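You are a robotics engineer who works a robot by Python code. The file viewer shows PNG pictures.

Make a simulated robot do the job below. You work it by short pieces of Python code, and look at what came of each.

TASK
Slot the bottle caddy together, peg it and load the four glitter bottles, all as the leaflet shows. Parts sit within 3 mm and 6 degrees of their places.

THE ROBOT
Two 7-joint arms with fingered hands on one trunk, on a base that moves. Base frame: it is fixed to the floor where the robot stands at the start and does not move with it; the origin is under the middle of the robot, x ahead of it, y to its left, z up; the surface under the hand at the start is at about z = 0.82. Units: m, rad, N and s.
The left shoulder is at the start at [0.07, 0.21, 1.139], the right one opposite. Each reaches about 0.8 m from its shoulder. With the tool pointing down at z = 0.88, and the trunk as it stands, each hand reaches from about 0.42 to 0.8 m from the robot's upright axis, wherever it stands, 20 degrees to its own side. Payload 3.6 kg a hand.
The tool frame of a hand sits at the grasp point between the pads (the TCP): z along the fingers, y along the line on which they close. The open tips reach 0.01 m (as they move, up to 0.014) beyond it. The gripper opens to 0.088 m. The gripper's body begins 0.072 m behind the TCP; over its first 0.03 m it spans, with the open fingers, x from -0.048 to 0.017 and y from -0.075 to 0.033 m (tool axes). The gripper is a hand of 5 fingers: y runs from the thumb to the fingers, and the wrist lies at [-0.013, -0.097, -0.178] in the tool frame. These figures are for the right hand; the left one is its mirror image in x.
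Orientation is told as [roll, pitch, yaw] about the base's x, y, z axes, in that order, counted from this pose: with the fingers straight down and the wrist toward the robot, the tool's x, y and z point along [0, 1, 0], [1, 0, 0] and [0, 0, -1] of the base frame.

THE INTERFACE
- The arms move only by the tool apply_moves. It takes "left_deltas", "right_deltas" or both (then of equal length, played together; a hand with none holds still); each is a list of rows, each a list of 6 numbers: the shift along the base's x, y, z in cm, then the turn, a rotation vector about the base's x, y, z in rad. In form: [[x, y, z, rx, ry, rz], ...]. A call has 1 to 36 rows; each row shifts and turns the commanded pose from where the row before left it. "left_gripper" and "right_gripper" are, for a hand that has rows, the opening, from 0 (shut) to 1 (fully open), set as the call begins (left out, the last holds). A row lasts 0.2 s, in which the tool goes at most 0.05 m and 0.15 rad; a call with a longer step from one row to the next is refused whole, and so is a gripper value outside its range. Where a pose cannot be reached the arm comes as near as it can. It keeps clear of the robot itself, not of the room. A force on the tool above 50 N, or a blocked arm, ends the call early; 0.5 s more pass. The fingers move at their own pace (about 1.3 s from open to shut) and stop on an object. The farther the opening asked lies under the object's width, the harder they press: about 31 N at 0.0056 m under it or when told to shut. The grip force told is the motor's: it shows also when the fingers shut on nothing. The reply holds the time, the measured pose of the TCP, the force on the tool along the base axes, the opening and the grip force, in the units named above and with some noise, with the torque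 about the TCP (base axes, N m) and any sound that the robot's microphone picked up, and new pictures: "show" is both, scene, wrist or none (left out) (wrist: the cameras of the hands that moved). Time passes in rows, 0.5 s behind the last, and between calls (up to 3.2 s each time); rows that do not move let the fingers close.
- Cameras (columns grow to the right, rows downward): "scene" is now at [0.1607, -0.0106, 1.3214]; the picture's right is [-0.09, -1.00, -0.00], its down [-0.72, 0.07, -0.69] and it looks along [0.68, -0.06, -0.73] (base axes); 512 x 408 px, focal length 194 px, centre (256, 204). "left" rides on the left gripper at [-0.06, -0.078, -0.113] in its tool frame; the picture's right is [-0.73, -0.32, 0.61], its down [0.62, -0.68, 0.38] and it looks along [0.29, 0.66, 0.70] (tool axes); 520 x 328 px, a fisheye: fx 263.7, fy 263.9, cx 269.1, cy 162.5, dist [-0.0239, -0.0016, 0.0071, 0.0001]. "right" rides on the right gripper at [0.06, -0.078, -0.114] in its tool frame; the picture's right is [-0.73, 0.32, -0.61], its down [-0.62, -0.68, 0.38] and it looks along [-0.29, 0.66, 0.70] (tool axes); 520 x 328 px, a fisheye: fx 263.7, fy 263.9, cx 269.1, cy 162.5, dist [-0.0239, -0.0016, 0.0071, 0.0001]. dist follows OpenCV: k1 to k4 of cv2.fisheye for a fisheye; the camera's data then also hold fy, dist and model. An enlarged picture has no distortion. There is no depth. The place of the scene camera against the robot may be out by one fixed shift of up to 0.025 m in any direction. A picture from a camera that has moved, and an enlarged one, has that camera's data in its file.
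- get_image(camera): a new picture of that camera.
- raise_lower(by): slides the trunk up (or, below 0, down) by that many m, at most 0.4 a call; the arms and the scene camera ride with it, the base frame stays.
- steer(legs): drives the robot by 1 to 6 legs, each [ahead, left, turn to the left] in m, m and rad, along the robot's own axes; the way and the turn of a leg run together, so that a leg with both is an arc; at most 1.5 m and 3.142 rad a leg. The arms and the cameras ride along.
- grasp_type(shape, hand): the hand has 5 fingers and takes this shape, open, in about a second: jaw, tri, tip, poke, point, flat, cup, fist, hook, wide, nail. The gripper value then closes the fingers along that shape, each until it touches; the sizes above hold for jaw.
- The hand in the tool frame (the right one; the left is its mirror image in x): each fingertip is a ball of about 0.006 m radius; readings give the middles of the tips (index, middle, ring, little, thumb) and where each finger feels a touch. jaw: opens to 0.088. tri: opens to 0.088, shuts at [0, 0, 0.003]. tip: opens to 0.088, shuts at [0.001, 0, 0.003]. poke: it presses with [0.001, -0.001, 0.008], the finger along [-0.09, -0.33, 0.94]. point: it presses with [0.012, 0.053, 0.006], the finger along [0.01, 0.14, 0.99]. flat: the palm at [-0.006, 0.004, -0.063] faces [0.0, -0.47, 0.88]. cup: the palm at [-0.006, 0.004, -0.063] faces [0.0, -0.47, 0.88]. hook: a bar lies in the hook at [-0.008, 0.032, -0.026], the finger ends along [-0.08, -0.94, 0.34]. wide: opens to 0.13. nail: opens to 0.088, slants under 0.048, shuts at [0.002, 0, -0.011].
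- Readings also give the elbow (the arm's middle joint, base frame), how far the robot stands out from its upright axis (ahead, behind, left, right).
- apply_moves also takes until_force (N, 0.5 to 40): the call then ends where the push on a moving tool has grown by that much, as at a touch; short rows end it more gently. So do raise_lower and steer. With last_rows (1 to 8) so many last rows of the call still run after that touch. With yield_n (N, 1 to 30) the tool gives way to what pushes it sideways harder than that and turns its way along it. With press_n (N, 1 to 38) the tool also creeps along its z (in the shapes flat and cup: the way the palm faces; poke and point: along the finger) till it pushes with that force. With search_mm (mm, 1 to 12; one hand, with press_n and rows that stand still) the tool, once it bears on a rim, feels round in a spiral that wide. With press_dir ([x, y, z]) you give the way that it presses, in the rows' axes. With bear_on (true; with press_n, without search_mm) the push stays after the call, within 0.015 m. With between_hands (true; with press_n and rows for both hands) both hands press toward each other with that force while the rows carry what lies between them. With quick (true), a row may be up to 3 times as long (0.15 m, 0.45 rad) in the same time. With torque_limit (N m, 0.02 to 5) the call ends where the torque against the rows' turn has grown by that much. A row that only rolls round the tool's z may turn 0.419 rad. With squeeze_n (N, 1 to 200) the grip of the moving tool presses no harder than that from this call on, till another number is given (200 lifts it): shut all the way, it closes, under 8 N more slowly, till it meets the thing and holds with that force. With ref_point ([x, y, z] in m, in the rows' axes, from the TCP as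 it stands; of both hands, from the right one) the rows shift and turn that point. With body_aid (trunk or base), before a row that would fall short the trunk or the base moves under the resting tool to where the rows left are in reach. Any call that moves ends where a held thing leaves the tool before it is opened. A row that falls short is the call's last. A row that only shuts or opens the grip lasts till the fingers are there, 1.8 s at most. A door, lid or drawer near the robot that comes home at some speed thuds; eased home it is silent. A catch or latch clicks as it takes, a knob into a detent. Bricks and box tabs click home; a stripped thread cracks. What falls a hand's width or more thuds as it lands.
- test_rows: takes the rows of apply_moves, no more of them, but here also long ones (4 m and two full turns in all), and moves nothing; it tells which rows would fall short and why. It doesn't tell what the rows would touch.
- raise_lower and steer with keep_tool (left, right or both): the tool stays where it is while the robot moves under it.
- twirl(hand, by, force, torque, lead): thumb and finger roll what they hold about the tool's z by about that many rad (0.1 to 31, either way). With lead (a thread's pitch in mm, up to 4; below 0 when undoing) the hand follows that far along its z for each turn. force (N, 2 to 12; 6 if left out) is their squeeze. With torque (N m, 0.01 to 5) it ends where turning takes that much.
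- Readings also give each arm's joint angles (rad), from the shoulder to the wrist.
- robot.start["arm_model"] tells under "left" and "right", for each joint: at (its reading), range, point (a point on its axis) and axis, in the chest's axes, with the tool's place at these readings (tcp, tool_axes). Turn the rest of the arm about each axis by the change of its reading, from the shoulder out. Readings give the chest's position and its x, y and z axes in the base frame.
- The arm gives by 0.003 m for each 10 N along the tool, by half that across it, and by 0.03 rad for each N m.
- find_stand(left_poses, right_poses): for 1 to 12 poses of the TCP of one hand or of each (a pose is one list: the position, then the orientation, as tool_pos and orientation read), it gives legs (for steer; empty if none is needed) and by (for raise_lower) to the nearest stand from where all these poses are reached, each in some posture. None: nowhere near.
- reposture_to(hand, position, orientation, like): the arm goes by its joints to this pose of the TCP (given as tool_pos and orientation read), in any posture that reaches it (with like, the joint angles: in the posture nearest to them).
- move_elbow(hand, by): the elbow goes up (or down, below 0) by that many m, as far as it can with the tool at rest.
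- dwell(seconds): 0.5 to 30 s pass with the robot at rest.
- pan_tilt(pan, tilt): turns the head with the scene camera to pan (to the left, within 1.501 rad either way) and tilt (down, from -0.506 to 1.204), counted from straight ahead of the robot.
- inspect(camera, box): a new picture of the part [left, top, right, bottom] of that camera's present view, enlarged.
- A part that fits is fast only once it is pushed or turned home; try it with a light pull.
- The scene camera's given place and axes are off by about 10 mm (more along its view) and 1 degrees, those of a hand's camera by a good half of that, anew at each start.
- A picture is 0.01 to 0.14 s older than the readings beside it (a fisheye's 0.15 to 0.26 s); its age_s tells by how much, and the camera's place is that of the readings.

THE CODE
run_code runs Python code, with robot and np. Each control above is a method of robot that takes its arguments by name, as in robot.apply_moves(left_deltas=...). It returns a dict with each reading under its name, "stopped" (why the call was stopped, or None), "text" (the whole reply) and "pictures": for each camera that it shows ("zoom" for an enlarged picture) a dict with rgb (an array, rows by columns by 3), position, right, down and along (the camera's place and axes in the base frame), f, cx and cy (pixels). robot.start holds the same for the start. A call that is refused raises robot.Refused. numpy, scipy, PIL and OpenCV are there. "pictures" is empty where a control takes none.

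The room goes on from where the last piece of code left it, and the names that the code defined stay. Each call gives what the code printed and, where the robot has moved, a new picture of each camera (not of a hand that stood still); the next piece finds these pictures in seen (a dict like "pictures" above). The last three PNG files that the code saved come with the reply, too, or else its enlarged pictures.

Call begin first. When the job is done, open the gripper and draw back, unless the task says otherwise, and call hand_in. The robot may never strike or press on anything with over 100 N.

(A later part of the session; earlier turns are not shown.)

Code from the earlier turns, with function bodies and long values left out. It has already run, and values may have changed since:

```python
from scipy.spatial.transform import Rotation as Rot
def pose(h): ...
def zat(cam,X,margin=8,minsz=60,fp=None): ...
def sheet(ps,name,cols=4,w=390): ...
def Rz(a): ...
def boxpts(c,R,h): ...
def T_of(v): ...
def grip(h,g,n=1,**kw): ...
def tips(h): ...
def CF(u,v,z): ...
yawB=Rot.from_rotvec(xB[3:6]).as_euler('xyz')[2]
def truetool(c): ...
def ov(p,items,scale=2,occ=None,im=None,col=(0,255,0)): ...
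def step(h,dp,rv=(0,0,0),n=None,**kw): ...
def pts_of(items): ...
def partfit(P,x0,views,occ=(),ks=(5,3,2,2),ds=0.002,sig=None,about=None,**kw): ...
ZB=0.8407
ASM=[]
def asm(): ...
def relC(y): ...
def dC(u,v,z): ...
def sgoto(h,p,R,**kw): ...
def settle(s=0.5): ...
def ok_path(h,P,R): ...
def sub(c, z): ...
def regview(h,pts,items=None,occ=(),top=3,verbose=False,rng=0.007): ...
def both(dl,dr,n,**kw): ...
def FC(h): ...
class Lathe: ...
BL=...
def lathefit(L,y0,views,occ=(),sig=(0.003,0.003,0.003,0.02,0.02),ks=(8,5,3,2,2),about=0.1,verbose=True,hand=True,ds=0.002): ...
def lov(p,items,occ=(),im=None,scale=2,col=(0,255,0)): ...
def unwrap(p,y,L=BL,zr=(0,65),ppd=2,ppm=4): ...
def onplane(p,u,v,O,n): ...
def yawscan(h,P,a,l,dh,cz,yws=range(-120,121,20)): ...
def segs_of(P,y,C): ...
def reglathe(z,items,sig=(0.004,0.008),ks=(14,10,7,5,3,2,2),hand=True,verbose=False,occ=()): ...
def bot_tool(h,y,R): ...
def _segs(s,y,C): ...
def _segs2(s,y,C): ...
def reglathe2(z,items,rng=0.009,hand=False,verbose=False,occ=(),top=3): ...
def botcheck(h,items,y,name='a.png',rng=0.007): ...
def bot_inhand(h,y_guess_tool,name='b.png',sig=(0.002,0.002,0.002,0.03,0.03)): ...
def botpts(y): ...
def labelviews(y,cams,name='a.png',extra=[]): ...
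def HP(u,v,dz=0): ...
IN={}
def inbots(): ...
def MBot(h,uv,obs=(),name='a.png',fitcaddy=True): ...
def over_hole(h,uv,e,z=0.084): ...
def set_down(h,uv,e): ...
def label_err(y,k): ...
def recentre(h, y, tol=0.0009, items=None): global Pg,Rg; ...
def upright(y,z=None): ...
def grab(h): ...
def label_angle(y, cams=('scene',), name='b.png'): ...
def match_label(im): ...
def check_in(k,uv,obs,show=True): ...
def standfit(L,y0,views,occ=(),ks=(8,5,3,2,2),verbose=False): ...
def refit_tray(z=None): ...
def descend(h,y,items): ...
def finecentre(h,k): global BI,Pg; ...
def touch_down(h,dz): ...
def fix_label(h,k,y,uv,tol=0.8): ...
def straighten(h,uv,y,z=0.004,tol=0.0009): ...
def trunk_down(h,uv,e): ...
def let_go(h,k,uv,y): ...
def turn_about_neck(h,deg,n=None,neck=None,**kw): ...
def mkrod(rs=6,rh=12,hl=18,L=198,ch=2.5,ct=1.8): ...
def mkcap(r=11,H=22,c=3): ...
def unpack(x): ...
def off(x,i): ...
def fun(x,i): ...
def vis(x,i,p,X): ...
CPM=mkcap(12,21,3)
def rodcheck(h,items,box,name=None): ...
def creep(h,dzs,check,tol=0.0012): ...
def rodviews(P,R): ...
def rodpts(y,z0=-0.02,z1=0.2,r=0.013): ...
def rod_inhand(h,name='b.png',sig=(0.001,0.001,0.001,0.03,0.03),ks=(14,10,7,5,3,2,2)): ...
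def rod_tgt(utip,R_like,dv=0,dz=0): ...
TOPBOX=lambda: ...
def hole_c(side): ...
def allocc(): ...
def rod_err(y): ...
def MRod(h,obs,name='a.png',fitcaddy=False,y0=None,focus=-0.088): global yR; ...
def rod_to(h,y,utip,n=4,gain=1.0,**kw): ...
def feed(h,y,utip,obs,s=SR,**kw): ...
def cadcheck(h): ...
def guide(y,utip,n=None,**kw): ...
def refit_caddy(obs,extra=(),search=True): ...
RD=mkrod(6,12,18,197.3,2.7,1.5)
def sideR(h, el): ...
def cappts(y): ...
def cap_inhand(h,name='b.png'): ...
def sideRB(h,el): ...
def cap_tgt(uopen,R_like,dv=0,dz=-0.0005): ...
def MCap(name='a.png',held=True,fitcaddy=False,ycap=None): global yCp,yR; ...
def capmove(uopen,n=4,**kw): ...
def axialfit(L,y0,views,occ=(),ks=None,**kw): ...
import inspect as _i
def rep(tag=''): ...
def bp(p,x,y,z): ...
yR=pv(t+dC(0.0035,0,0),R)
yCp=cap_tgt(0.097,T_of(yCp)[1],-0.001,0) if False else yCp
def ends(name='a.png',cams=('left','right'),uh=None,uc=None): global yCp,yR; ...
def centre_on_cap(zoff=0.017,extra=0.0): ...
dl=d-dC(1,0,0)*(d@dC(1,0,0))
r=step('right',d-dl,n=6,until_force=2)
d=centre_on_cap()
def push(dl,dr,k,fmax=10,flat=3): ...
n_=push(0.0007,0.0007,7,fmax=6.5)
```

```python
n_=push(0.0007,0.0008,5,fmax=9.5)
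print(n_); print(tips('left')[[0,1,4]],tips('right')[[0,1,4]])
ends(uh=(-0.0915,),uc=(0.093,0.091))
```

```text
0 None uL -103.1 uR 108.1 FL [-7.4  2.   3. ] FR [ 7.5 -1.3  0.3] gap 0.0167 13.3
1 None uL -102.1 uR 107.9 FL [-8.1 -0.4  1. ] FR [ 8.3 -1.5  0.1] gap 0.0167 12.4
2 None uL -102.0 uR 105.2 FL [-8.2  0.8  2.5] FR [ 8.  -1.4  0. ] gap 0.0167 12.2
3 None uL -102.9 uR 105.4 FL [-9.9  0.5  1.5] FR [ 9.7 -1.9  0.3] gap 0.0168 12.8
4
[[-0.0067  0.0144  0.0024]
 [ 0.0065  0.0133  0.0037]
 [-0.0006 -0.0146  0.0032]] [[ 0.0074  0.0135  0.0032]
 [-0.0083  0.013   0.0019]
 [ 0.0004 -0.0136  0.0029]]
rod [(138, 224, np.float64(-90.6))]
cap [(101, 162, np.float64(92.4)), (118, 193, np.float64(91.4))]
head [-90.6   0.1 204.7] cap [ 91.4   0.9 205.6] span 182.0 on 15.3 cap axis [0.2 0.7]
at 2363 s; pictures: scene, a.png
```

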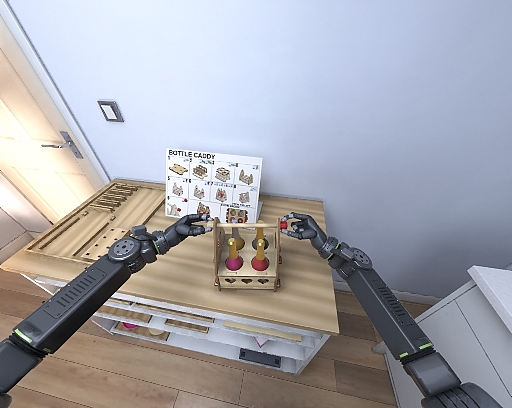

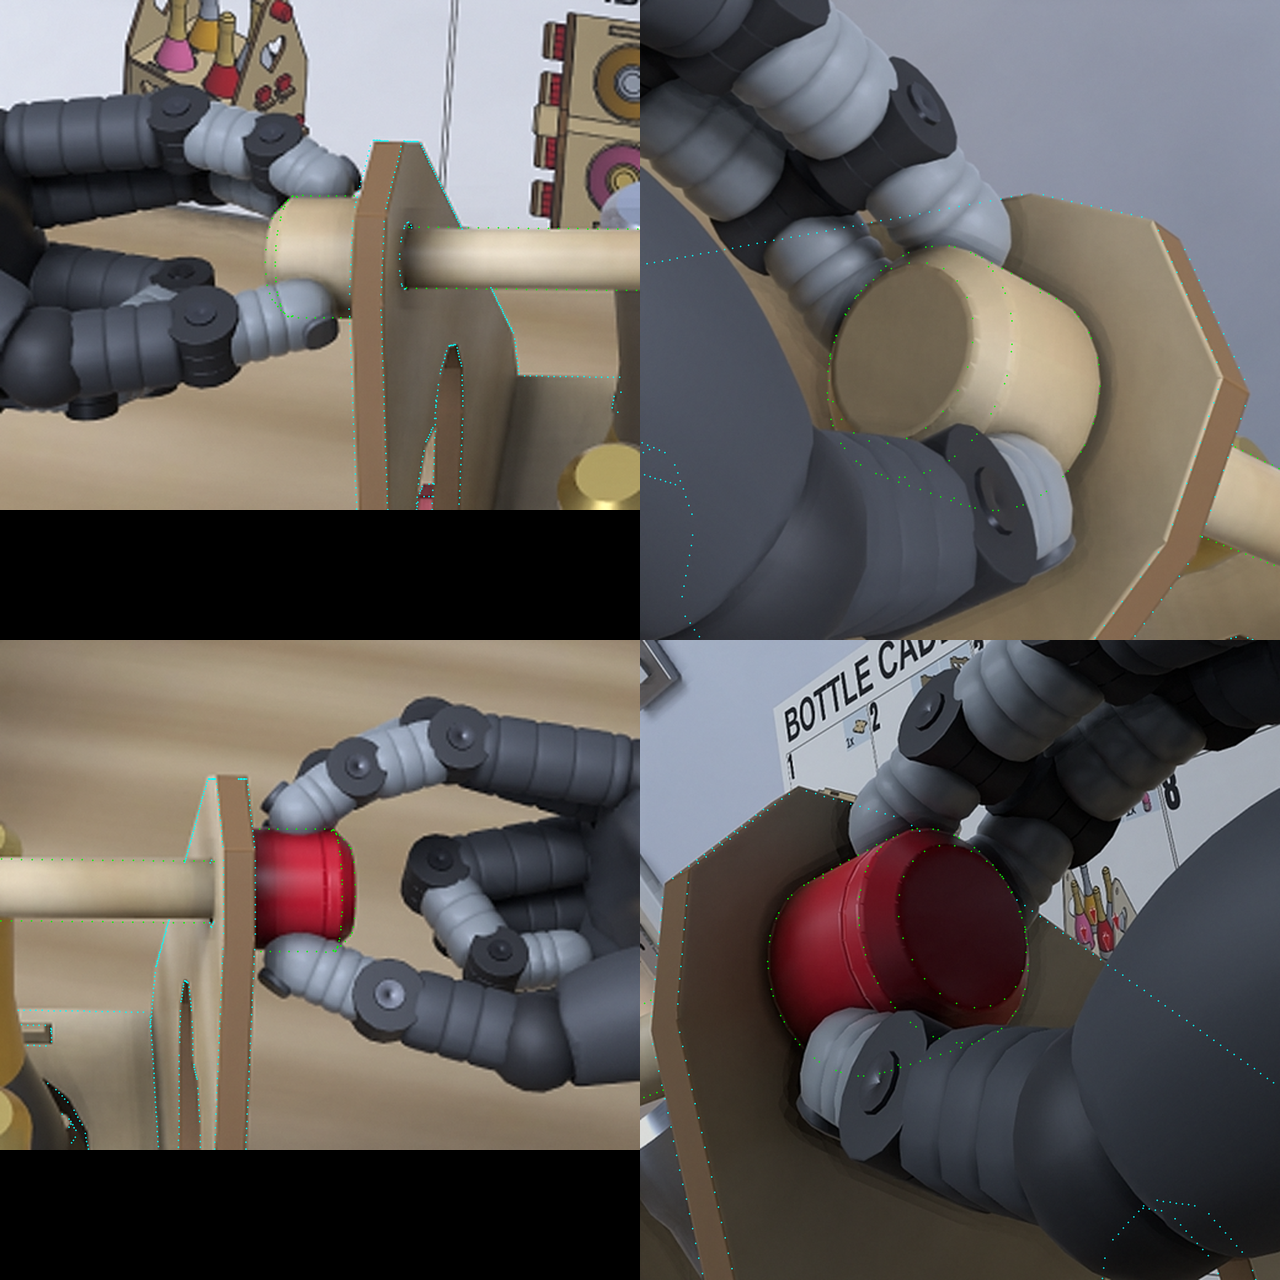

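```python
for i in range(8):
    a,b=FC('left'),FC('right')
    if abs(a[0])<1.0 and abs(b[0])<1.0: break
    k=min(1,abs(a[0])/3)
    both(dC(-0.0014*k,0,0),dC(0.0011*k,0,0),2); settle(0.5); rep(str(i))
grip('right',0,n=1,squeeze_n=6); grip('left',0,n=1,squeeze_n=6)
grip('right',0.42,n=3); settle(0.5); rep('R open')
grip('left',0.42,n=3); settle(0.5); rep('L open')
r=both(dC(-0.03,0,0),dC(0.03,0,0),6,until_force=3); settle(1.0); rep(str(r['stopped']))
V=refit_caddy(['left','right'],[(RD,yR),(CPM,yCp)])
ends(uh=(-0.092,-0.091,-0.090),uc=(0.092,0.091,0.090))
```

```text
0 uL -103.2 uR 105.5 FL [-7.3  0.5  1.3] FR [ 7.6 -1.5 -0.1] gap 0.0167 13.2
1 uL -102.0 uR 105.3 FL [-4.7  0.4  2.6] FR [ 4.7 -0.9 -0. ] gap 0.0165 12.8
2 uL -102.8 uR 104.9 FL [-3.1 -0.5  0.4] FR [ 2.7 -1.1  0. ] gap 0.0166 13.7
3 uL -104.4 uR 105.5 FL [ 0.7 -0.3  0.4] FR [-0.9 -0.9  0. ] gap 0.0165 12.4
R open uL -104.6 uR 105.3 FL [ 0.3 -0.   0.2] FR [ 0.4 -0.1 -0.1] gap 0.0365 0.0
L open uL -104.6 uR 105.3 FL [ 0.2 -0.2 -0.4] FR [-0.   0.2 -0. ] gap 0.0365 0.1
None uL -134.2 uR 135.7 FL [-0.2  0.1  0. ] FR [-0.1  0.1  0. ] gap 0.0365 0.0
left uvz [-89.88  -0.74 -21.49] rot(u,v,z) [-0.16  0.56  0.  ]
   hole [-87.64  -0.1  205.3 ]
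right uvz [ 88.36  -0.24 -21.51] rot(u,v,z) [-0.18  0.05  0.2 ]
   hole [ 88.54   0.47 205.29]
caddy [ 0.6946 -0.5143] -70.65 [0.27, 0.31]
rod [(209, 304, np.float64(-90.5)), (209, 304, np.float64(-90.5)), (210, 302, np.float64(-90.5))]
cap [(174, 265, np.float64(91.6)), (175, 265, np.float64(91.6)), (90, 208, np.float64(91.8))]
head [-90.5   0.1 204.7] cap [ 91.6   0.7 204.7] span 182.1 on 15.2 cap axis [0.1 0.3]
at 2377 s; pictures: scene, right, left, a.png
```

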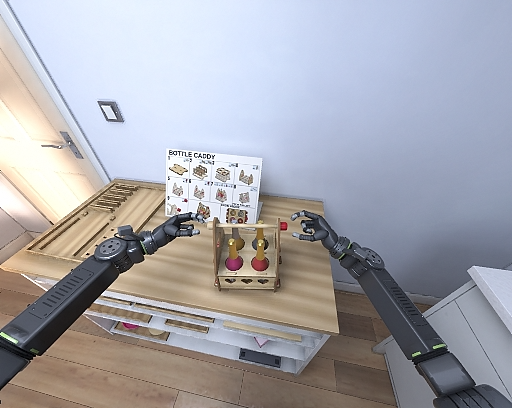

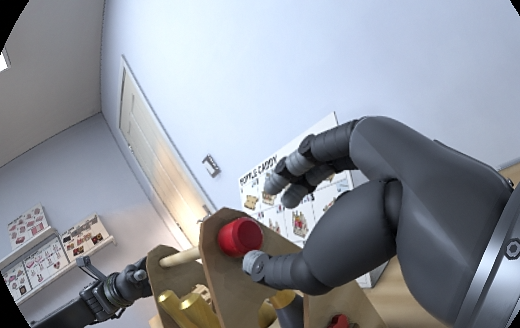

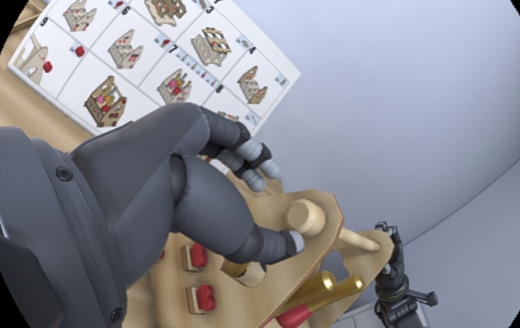

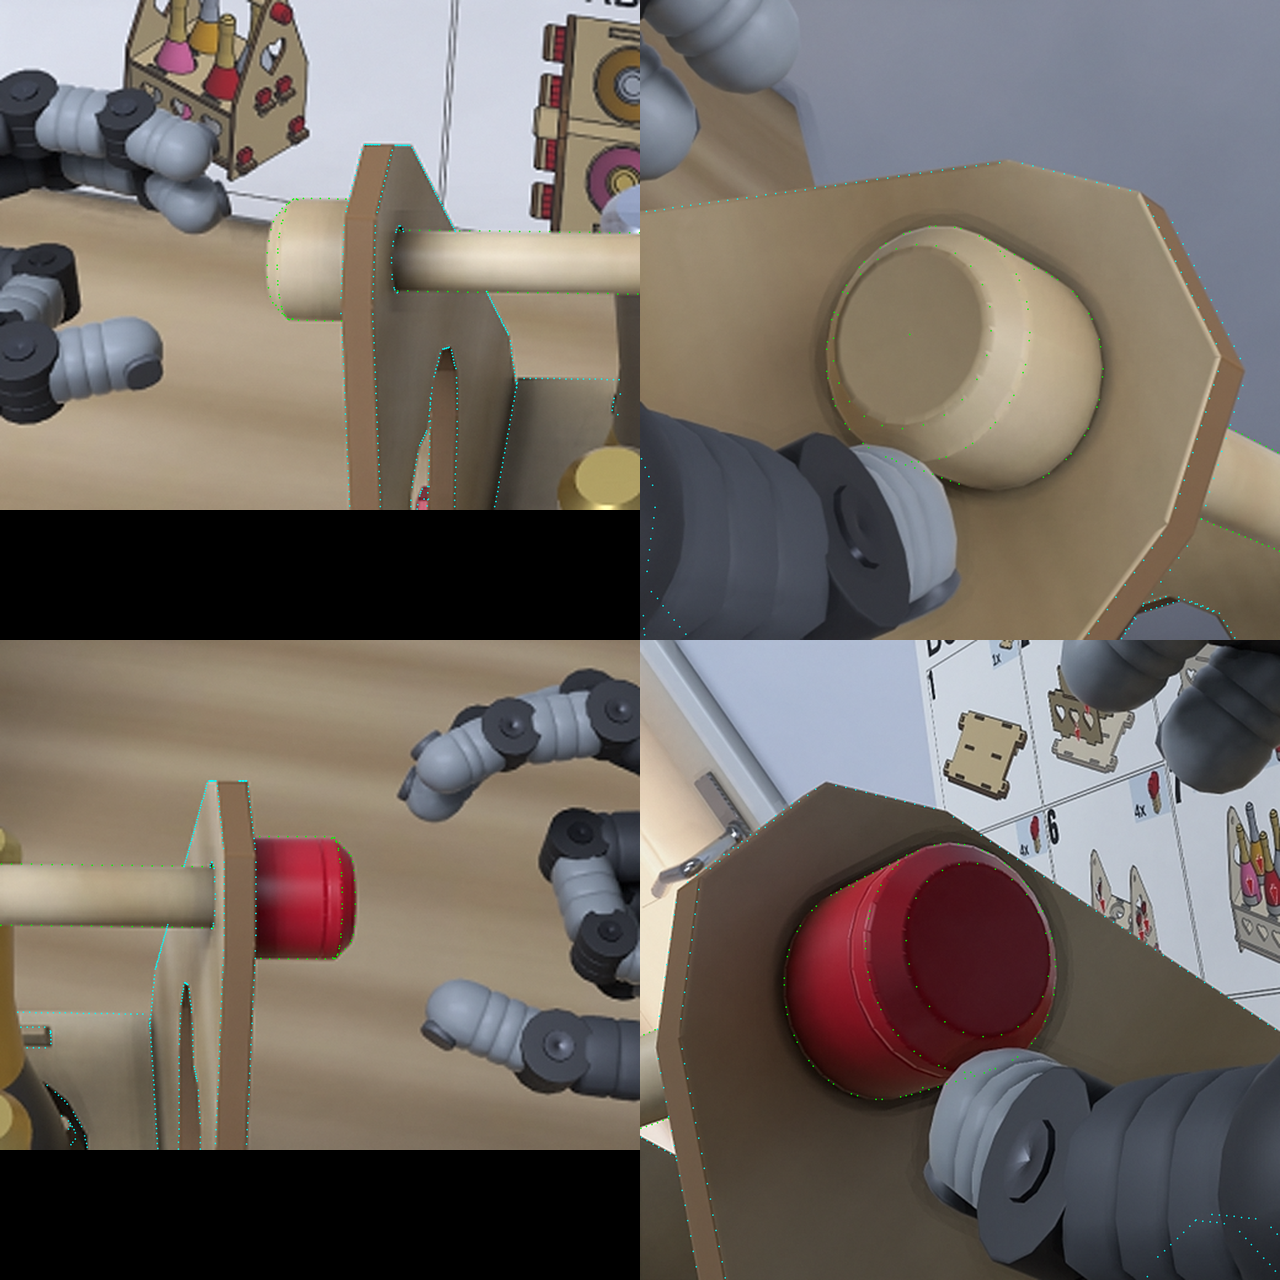

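```python
print([(getattr(P,'name',type(P).__name__),np.round(r[:3]*1e3,1).tolist()) for P,r in ASM]); print(IN)
for h,s in(('left',-1),('right',1)):
    P,R=pose(h); print(h,ok_path(h,P+dC(s*0.07,-0.02,0.0),R)[0], ok_path(h,P+dC(s*0.07,-0.02,-0.06),R)[0])
```

```text
[('Part', [-0.1, 72.0, 0.3]), ('Part', [-0.0, -0.0, 0.3]), ('Part', [-0.0, -72.0, 0.3]), ('Part', [-0.3, -0.3, 76.3]), ('Part', [88.4, -0.2, -21.5]), ('Part', [-89.9, -0.7, -21.5]), ('Part', [-95.2, -58.0, 0.4]), ('Part', [-95.8, 58.0, 0.5]), ('Part', [95.6, -58.0, 0.4]), ('Part', [94.9, 58.0, 0.3]), ('Part', [94.6, 22.0, 76.5]), ('Part', [94.9, -22.2, 76.7]), ('Part', [-95.8, 22.0, 76.3]), ('Part', [-95.5, -22.0, 76.3])]
{'grey': (np.float64(0.03919275580571711), np.float64(0.03512604770321138)), 'gold': (np.float64(-0.03966473457193786), np.float64(0.035988101029983066)), 'red': (np.float64(0.04020013194733589), np.float64(-0.03794995668341434)), 'pink': (np.float64(-0.03951471894050014), np.float64(-0.036417963773355384))}
left True True
right True True
at 2377 s; pictures: scene
```

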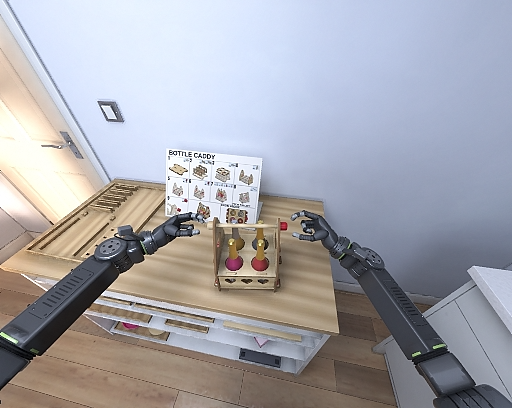

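```python
r=both(dC(-0.07,-0.01,-0.03),dC(0.07,-0.01,-0.03),8,until_force=4); settle(1.0); rep(str(r['stopped']))
oc=allocc()+[(RD,yR),(CPM,yCp)]
Z=[]
for h,s in(('left',-1),('right',1)):
    c=regview(h,pts_of(asm()),occ=oc); print(h,round(c['med'],2),c['n'])
    bx=boxpts(CF(s*0.097,0,ZB+0.04),Rz(yawB),[0.01,0.075,0.06]); z=sub(c,zat(h,bx,margin=1)); Z+=[z['rgb'],ov(z,asm(),occ=oc,col=(0,255,255))]
sheet(Z,'a.png',2,760)
```

```text
None uL -204.1 uR 206.0 FL [ 0.1  0.  -0. ] FR [-0.   0.1 -0.3] gap 0.0367 0.1
left 0.33 1163
right 0.31 1069
at 2382 s; pictures: scene, right, left, a.png
```

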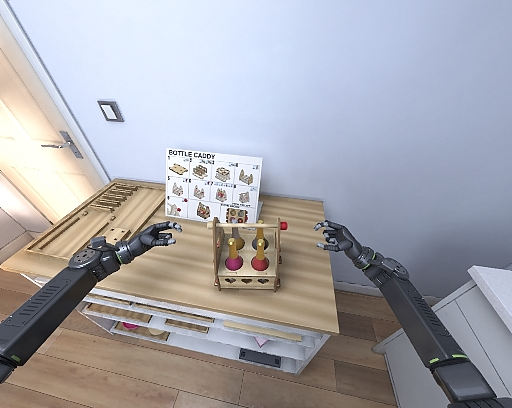

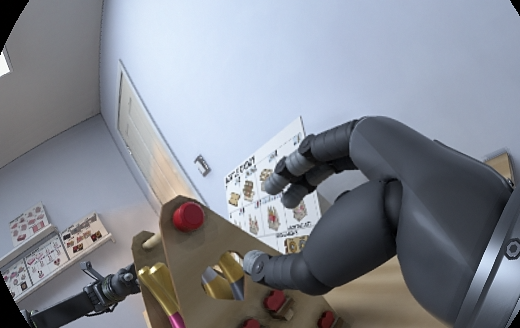

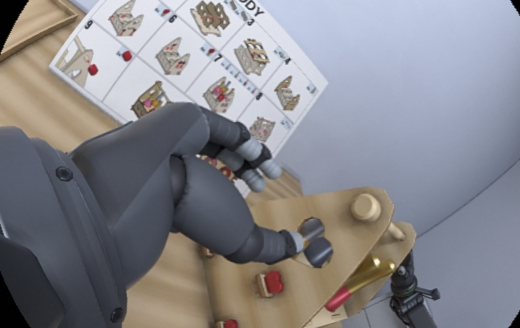

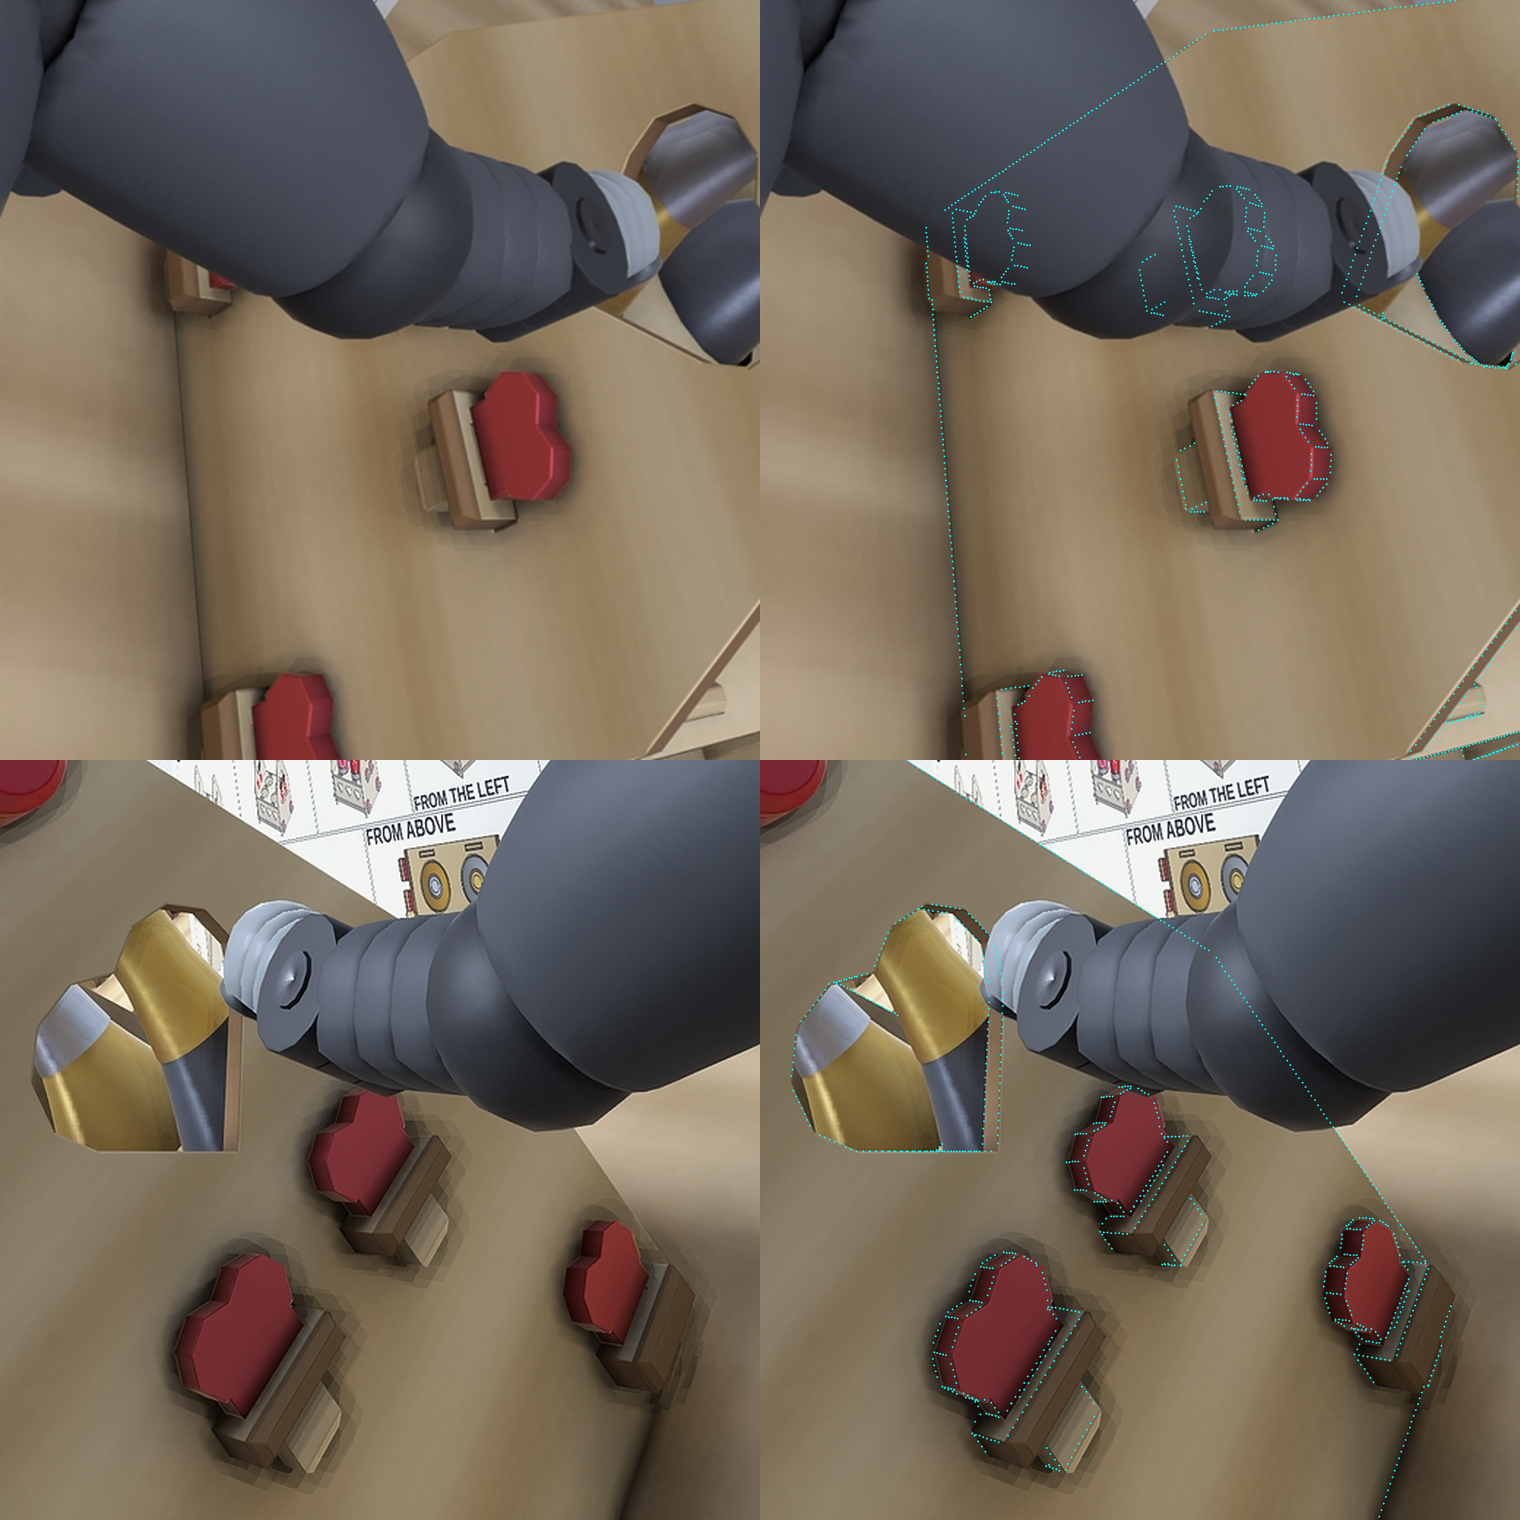

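```python
def camview(h,P,R,X):
    o=np.array([-0.06 if h=='left' else 0.06,-0.078,-0.113]); s=1 if h=='left' else -1
    rt=np.array([-0.73,-0.32*s,0.61*s]); dn=np.array([0.62*s,-0.68,0.38]); al=np.array([0.29*s,0.66,0.70])
    d=(np.array(X)-P)@R-o; x,y,z=d@rt,d@dn,d@al; r=np.hypot(x,y); th=np.arctan2(r,z); return np.round(np.c_[269+264*th*x/r,162+264*th*y/r]).astype(int).tolist()
for h,s in(('left',-1),('right',1)):
    X=np.array([CF(s*0.095,v,ZB+z) for v,z in((-0.058,0.01),(0.058,0.01),(-0.022,0.085),(0.022,0.085))])
    P,R=pose(h); print(h,'now',camview(h,P,R,X))
    for tl,dv,dz,du in((0,0.0,-0.06,0.02),(15,0.03,0.0,0.02),(25,0.06,0.0,0.02),(20,0.08,-0.02,0.02),(0,0.08,-0.05,0.03),(10,0.10,-0.03,0.02)):
        Rn=Rot.from_rotvec(dC(0,-s*np.radians(tl),0)).as_matrix()@R; Pn=P+dC(s*du,dv,dz)
        print('  ',tl,dv,dz,np.round(Rn[:,2]@Rz(yawB),2),camview(h,Pn,Rn,X),ok_path(h,Pn,Rn)[0])
```

```text
left now [[227, 334], [211, 247], [269, 286], [259, 249]]
   0 0.0 -0.06 [ 1.    0.01 -0.  ] [[278, 321], [254, 231], [327, 265], [313, 228]] True
   15 0.03 0.0 [ 0.97  0.01 -0.26] [[290, 346], [267, 262], [326, 300], [313, 264]] True
   25 0.06 0.0 [ 0.91  0.01 -0.43] [[327, 359], [300, 275], [360, 316], [346, 279]] True
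   20 0.08 -0.02 [ 0.94  0.01 -0.34] [[328, 377], [300, 288], [369, 334], [354, 294]] True
   0 0.08 -0.05 [ 1.    0.01 -0.  ] [[296, 388], [269, 294], [349, 341], [335, 301]] False
   10 0.1 -0.03 [ 0.98  0.01 -0.18] [[310, 400], [282, 309], [358, 359], [344, 318]] True
right now [[272, 391], [326, 313], [248, 322], [274, 292]]
   0 0.0 -0.06 [-1.    0.01  0.02] [[225, 354], [288, 281], [201, 277], [230, 251]] True
   15 0.03 0.0 [-0.97  0.01 -0.24] [[202, 377], [264, 309], [187, 313], [216, 286]] True
   25 0.06 0.0 [-0.92  0.01 -0.4 ] [[159, 371], [226, 308], [146, 310], [178, 284]] True
   20 0.08 -0.02 [-0.95  0.01 -0.32] [[148, 385], [220, 318], [129, 319], [163, 292]] True
   0 0.08 -0.05 [-1.    0.01  0.02] [[174, 411], [247, 335], [144, 336], [177, 308]] False
   10 0.1 -0.03 [-0.99  0.01 -0.15] [[153, 415], [227, 343], [126, 346], [160, 318]] False
at 2382 s; pictures: scene
```

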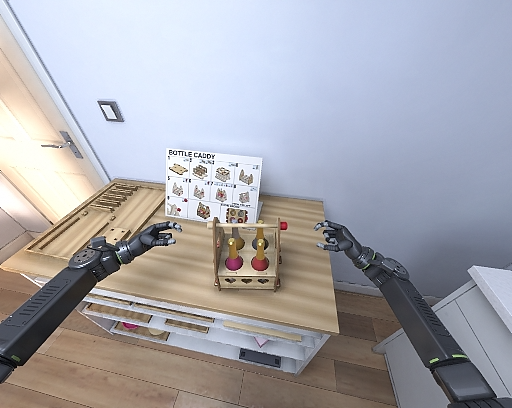

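```python
VP={}
for h,s in(('left',-1),('right',1)):
    X=np.array([CF(s*0.095,v,ZB+z) for v,z in((-0.058,0.0),(0.058,0.0),(-0.022,0.09),(0.022,0.09))])
    P,R=pose(h); cand=[]
    for tl in(35,45,55,65):
      for dv in(-0.06,-0.03,0,0.03):
        for dz in(-0.04,-0.02,0):
            Rn=Rot.from_rotvec(dC(0,-s*np.radians(tl),0)).as_matrix()@R; Pn=P+dC(s*0.0,dv,dz); q=np.array(camview(h,Pn,Rn,X)); 
            xx=q[:,0] if h=='left' else 530-q[:,0]
            m=min((xx-325).min(),(500-xx).min(),(305-q[:,1]).min(),(q[:,1]-20).min()); cand.append((m-tl*0.3,m,tl,dv,dz,Pn,Rn,q))
    cand.sort(key=lambda c:-c[0])
    for c in cand[:8]:
        ok=ok_path(h,c[5],c[6])[0]; print(h,c[1:5],c[7].tolist(),ok)
        if ok: VP[h]=c[5:7]; break
```

```text
left (np.int64(40), 65, 0, -0.04) [[416, 265], [369, 178], [423, 194], [395, 153]] True
right (np.int64(27), 65, 0.03, 0) [[105, 270], [178, 220], [117, 209], [155, 188]] True
at 2382 s; pictures: scene
```

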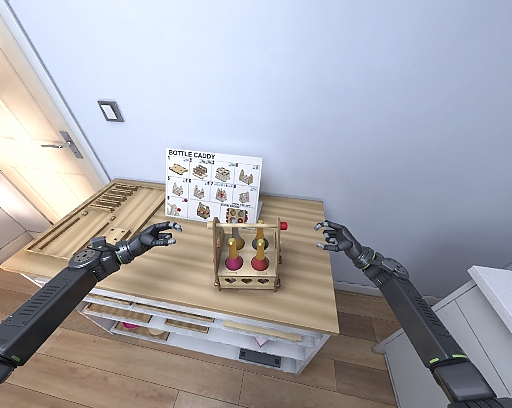

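```python
for h in('left','right'):
    r=sgoto(h,*VP[h]); print(r['stopped'])
settle(1.0)
oc=allocc()+[(RD,yR),(CPM,yCp)]
V=refit_caddy(['left','right'],[(RD,yR),(CPM,yCp)])
Z=[]
for c,h,s in((V[1],'left',-1),(V[2],'right',1)):
    bx=boxpts(CF(s*0.097,0,ZB+0.04),Rz(yawB),[0.01,0.075,0.06]); z=sub(c,zat(h,bx,margin=1)); Z+=[z['rgb'],ov(z,asm(),occ=oc,col=(0,255,255))]
sheet(Z,'a.png',2,760)
```

```text
left err [ 0.4 -0.1 -1. ] 0.39 q [0.773, 1.038, -1.009, 1.778, 0.984, -0.773, 0.956]
None
right err [ 2.3 -1.1 -1.1] 0.47 q [0.754, 0.885, -0.827, 1.653, 1.332, -0.763, 0.246]
None
left uvz [-89.69  -0.82 -21.54] rot(u,v,z) [-0.15  0.53 -0.04]
   hole [-87.6   -0.22 205.25]
right uvz [ 88.34  -0.07 -21.44] rot(u,v,z) [-0.14  0.05  0.24]
   hole [ 88.55   0.48 205.36]
caddy [ 0.6945 -0.5143] -70.66 [0.32, 0.22]
at 2393 s; pictures: scene, right, left, a.png
```

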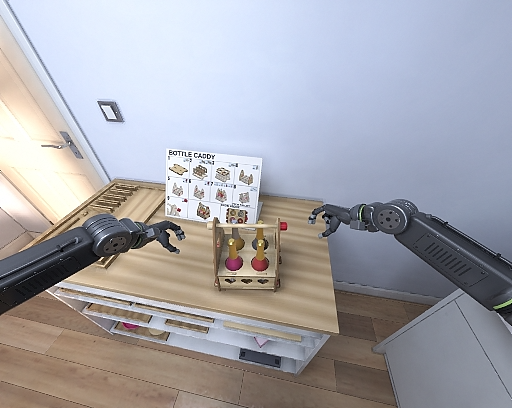

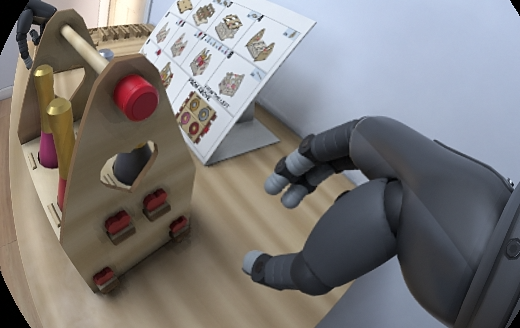

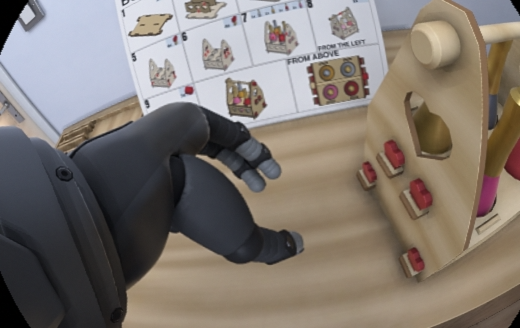

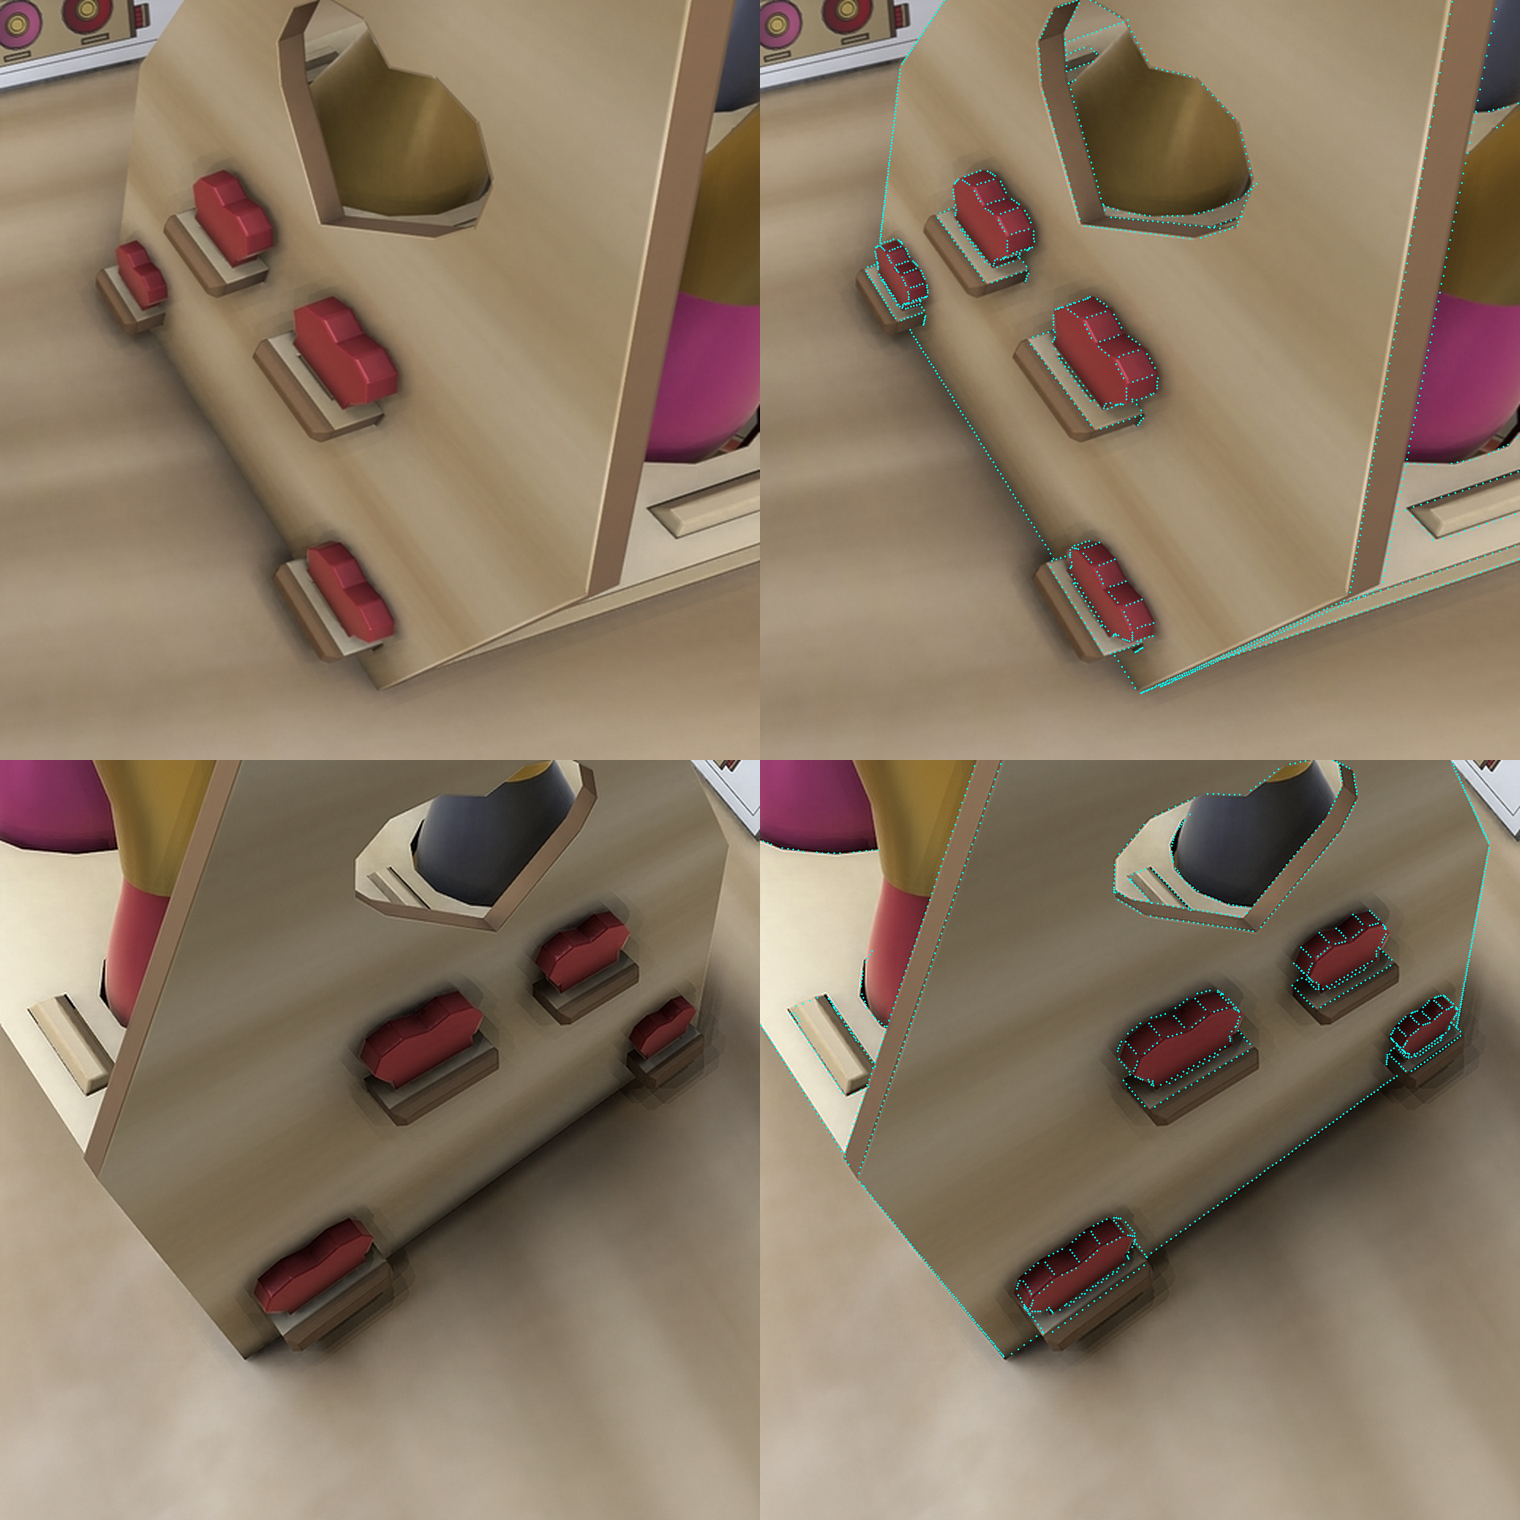

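```python
zs=V[0]
for k in range(6,14):
    P,y=asm()[k+1]; s=np.sign(ASM[k][1][0]); c=V[1] if s<0 else V[2]; h='left' if s<0 else 'right'
    bx=boxpts(T_of(y)[0]+[0,0,0.004],Rz(yawB),[0.01,0.02,0.018]); z=sub(c,zat(h,bx,margin=1,minsz=40))
    A=asm(); w=partfit(P,y,[z],occ=[a for j,a in enumerate(A) if j!=k+1]+oc,ks=(6,4,3,2),ds=0.001,sig=[.001,.001,.001,.03,.03,.03],verbose=False)
    t,R=T_of(relC(w)); up=R@(T_of(ASM[k][1])[1].T@np.array([0,0,1.0])); ax=R[:,np.argmax(abs(R[2]))]; ax=ax*np.sign(ax[2])
    print(k,np.round(t*1e3,1),'lean u,v',np.degrees(ax[:2]).round(1),'score',partfit.score)
for k,uv in (('grey',(0.04,0.036)),('gold',(-0.04,0.036)),('red',(0.04,-0.036)),('pink',(-0.04,-0.036))):
    check_in(k,uv,['left','right'],show=False)
a=robot.inspect(camera='left',box=[195,35,385,140])['pictures']['zoom']['rgb']
z=zat('scene',pts_of(asm()),margin=8)
sheet([a,z['rgb']],'a.png',2,900)
```

```text
6 [-96.  -58.    1.7] lean u,v [-1.   0.1] score 89
7 [-96.   57.6   0.4] lean u,v [ 0.8 -0.3] score 102
8 [ 95.8 -58.7   1.6] lean u,v [-0.   0.6] score 118
9 [94.8 57.1  0.6] lean u,v [-0.2  0.3] score 130
10 [94.9 22.2 76.6] lean u,v [-0.  -0.1] score 73
11 [ 96.4 -22.6  78.5] lean u,v [-0.1  0.1] score 92
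12 [-96.1  22.2  76.2] lean u,v [ 1.  -0.1] score 98
13 [-95.7 -21.9  76.4] lean u,v [ 0.9 -0.1] score 103
fit: ['scene 200/377 in 124 med 0.49', 'left 107/381 in 62 med 0.53', 'right 54/382 in 18 med 0.93']
grey err [-1.4 -1.2 -0. ] tilt [0. 0.]
fit: ['scene 171/376 in 103 med 0.49', 'left 40/381 in 21 med 0.67', 'right 50/381 in 34 med 0.40']
gold err [-0.1 -0.2 -0.7] tilt [0. 0.]
fit: ['scene 251/378 in 176 med 0.44', 'left 43/382 in 16 med 1.04', 'right 150/382 in 81 med 0.59']
red err [-0.6 -2.1 -0.4] tilt [0. 0.]
fit: ['scene 254/378 in 145 med 0.57', 'left 129/381 in 72 med 0.52', 'right 153/380 in 79 med 0.68']
pink err [ 0.1 -0.6 -0.3] tilt [0. 0.]
at 2393 s; pictures: a.png
```

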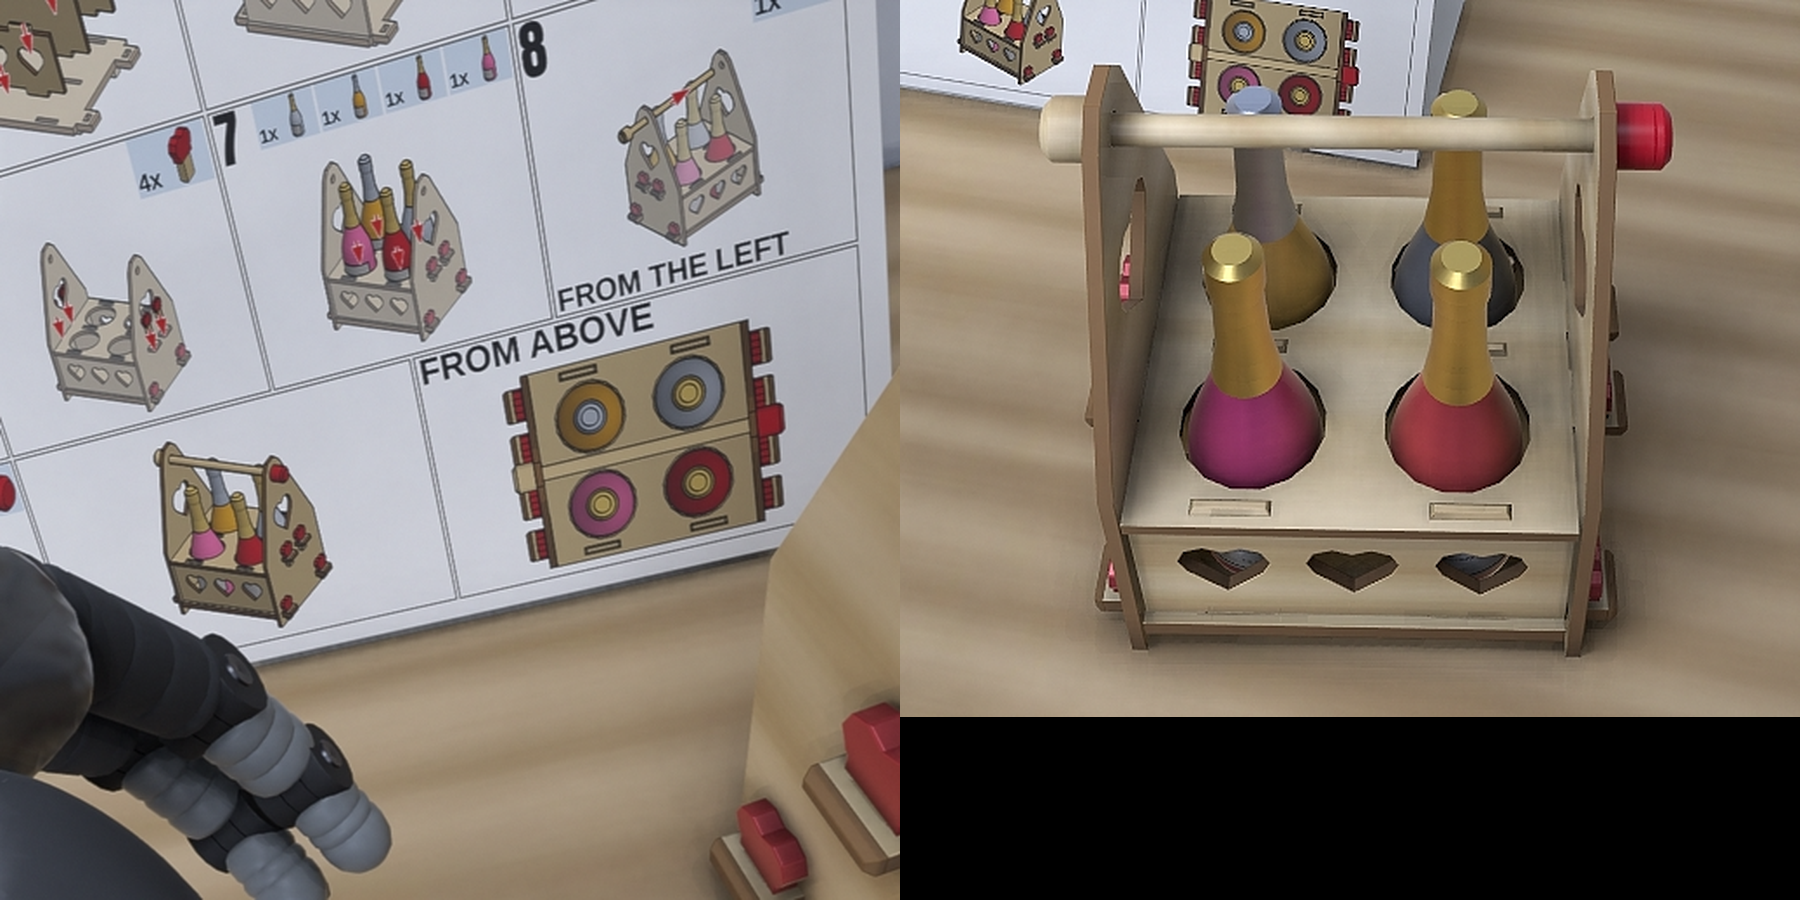

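```python
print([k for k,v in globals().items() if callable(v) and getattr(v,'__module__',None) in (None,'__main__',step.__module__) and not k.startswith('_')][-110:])
print({k:(np.round(v,4).tolist() if isinstance(v,np.ndarray) and v.size<60 else type(v).__name__) for k,v in vars(BL).items()})
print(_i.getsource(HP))
V1=V
PV={}
for k in range(6,14):
    P,y=asm()[k+1]; s=np.sign(ASM[k][1][0]); c=V[1] if s<0 else V[2]; h='left' if s<0 else 'right'
    bx=boxpts(T_of(y)[0]+[0,0,0.004],Rz(yawB),[0.01,0.02,0.018]); PV[k]=[sub(c,zat(h,bx,margin=1,minsz=40))]
VP2={}
for h,s in(('left',-1),('right',1)):
    X=np.array([CF(s*0.095,v,ZB+z) for v,z in((-0.058,0.0),(0.058,0.0),(-0.022,0.09),(0.022,0.09))])
    cand=[]
    for el in(-22,-5,10,25):
     for tl in(10,20,30,40):
      for yw in(0,15,30):
       for dv in(-0.03,0,0.03,0.06):
        for z in(0.95,0.97):
            Rn=Rz(-s*np.radians(yw))@Rot.from_rotvec(dC(0,-s*np.radians(tl),0)).as_matrix()@sideR(h,el); Pn=CF(s*0.21,dv,z); q=np.array(camview(h,Pn,Rn,X))
            xx=q[:,0] if h=='left' else 530-q[:,0]; cz=(Pn+Rn@np.array([s*0.06,-0.078,-0.113]))[2]; wz=(Pn+Rn@np.array([0,-0.097,-0.178]))[2]
            m=min((xx-315).min(),(500-xx).min(),(312-q[:,1]).min(),(q[:,1]-20).min())
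            if m>0 and wz>0.99: cand.append((cz,m,el,tl,yw,dv,z,Pn,Rn,q))
    cand.sort(key=lambda c:c[0])
    for c in cand[:8]:
        ok=ok_path(h,c[7],c[8])[0]; print(h,np.round(c[:7],3),c[9].tolist(),ok)
        if ok: VP2[h]=c[7:9]; break
```

```text
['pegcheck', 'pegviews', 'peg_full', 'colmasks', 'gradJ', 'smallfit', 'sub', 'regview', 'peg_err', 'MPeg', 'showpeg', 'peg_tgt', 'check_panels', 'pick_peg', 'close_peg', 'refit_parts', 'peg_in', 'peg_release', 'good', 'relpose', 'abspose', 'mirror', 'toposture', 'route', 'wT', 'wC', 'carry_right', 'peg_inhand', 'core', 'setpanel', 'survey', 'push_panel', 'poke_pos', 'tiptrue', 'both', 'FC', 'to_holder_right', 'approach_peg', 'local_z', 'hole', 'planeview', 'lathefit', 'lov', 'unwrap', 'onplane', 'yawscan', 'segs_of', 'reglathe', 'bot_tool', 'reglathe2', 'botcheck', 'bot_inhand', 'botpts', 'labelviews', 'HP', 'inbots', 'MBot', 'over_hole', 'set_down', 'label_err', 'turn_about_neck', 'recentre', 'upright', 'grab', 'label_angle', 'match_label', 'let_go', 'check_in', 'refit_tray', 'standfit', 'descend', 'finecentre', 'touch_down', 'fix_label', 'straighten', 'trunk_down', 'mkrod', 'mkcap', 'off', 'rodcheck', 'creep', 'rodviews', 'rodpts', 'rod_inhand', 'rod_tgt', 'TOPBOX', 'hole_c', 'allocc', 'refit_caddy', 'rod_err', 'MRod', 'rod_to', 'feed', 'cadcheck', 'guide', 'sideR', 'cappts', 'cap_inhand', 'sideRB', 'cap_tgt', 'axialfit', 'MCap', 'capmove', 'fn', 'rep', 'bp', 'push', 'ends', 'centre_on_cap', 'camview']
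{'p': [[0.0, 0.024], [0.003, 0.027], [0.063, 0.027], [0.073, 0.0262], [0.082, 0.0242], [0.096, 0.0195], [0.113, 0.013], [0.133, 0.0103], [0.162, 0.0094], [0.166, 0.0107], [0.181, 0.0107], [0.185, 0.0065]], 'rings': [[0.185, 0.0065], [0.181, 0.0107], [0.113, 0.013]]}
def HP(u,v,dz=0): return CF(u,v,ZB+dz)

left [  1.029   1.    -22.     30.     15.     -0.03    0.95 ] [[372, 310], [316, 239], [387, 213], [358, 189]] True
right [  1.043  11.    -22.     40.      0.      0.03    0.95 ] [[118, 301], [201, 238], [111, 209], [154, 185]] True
at 2393 s; pictures: scene, 5182_zoom.png, 5184_zoom.png, 5186_zoom.png
```

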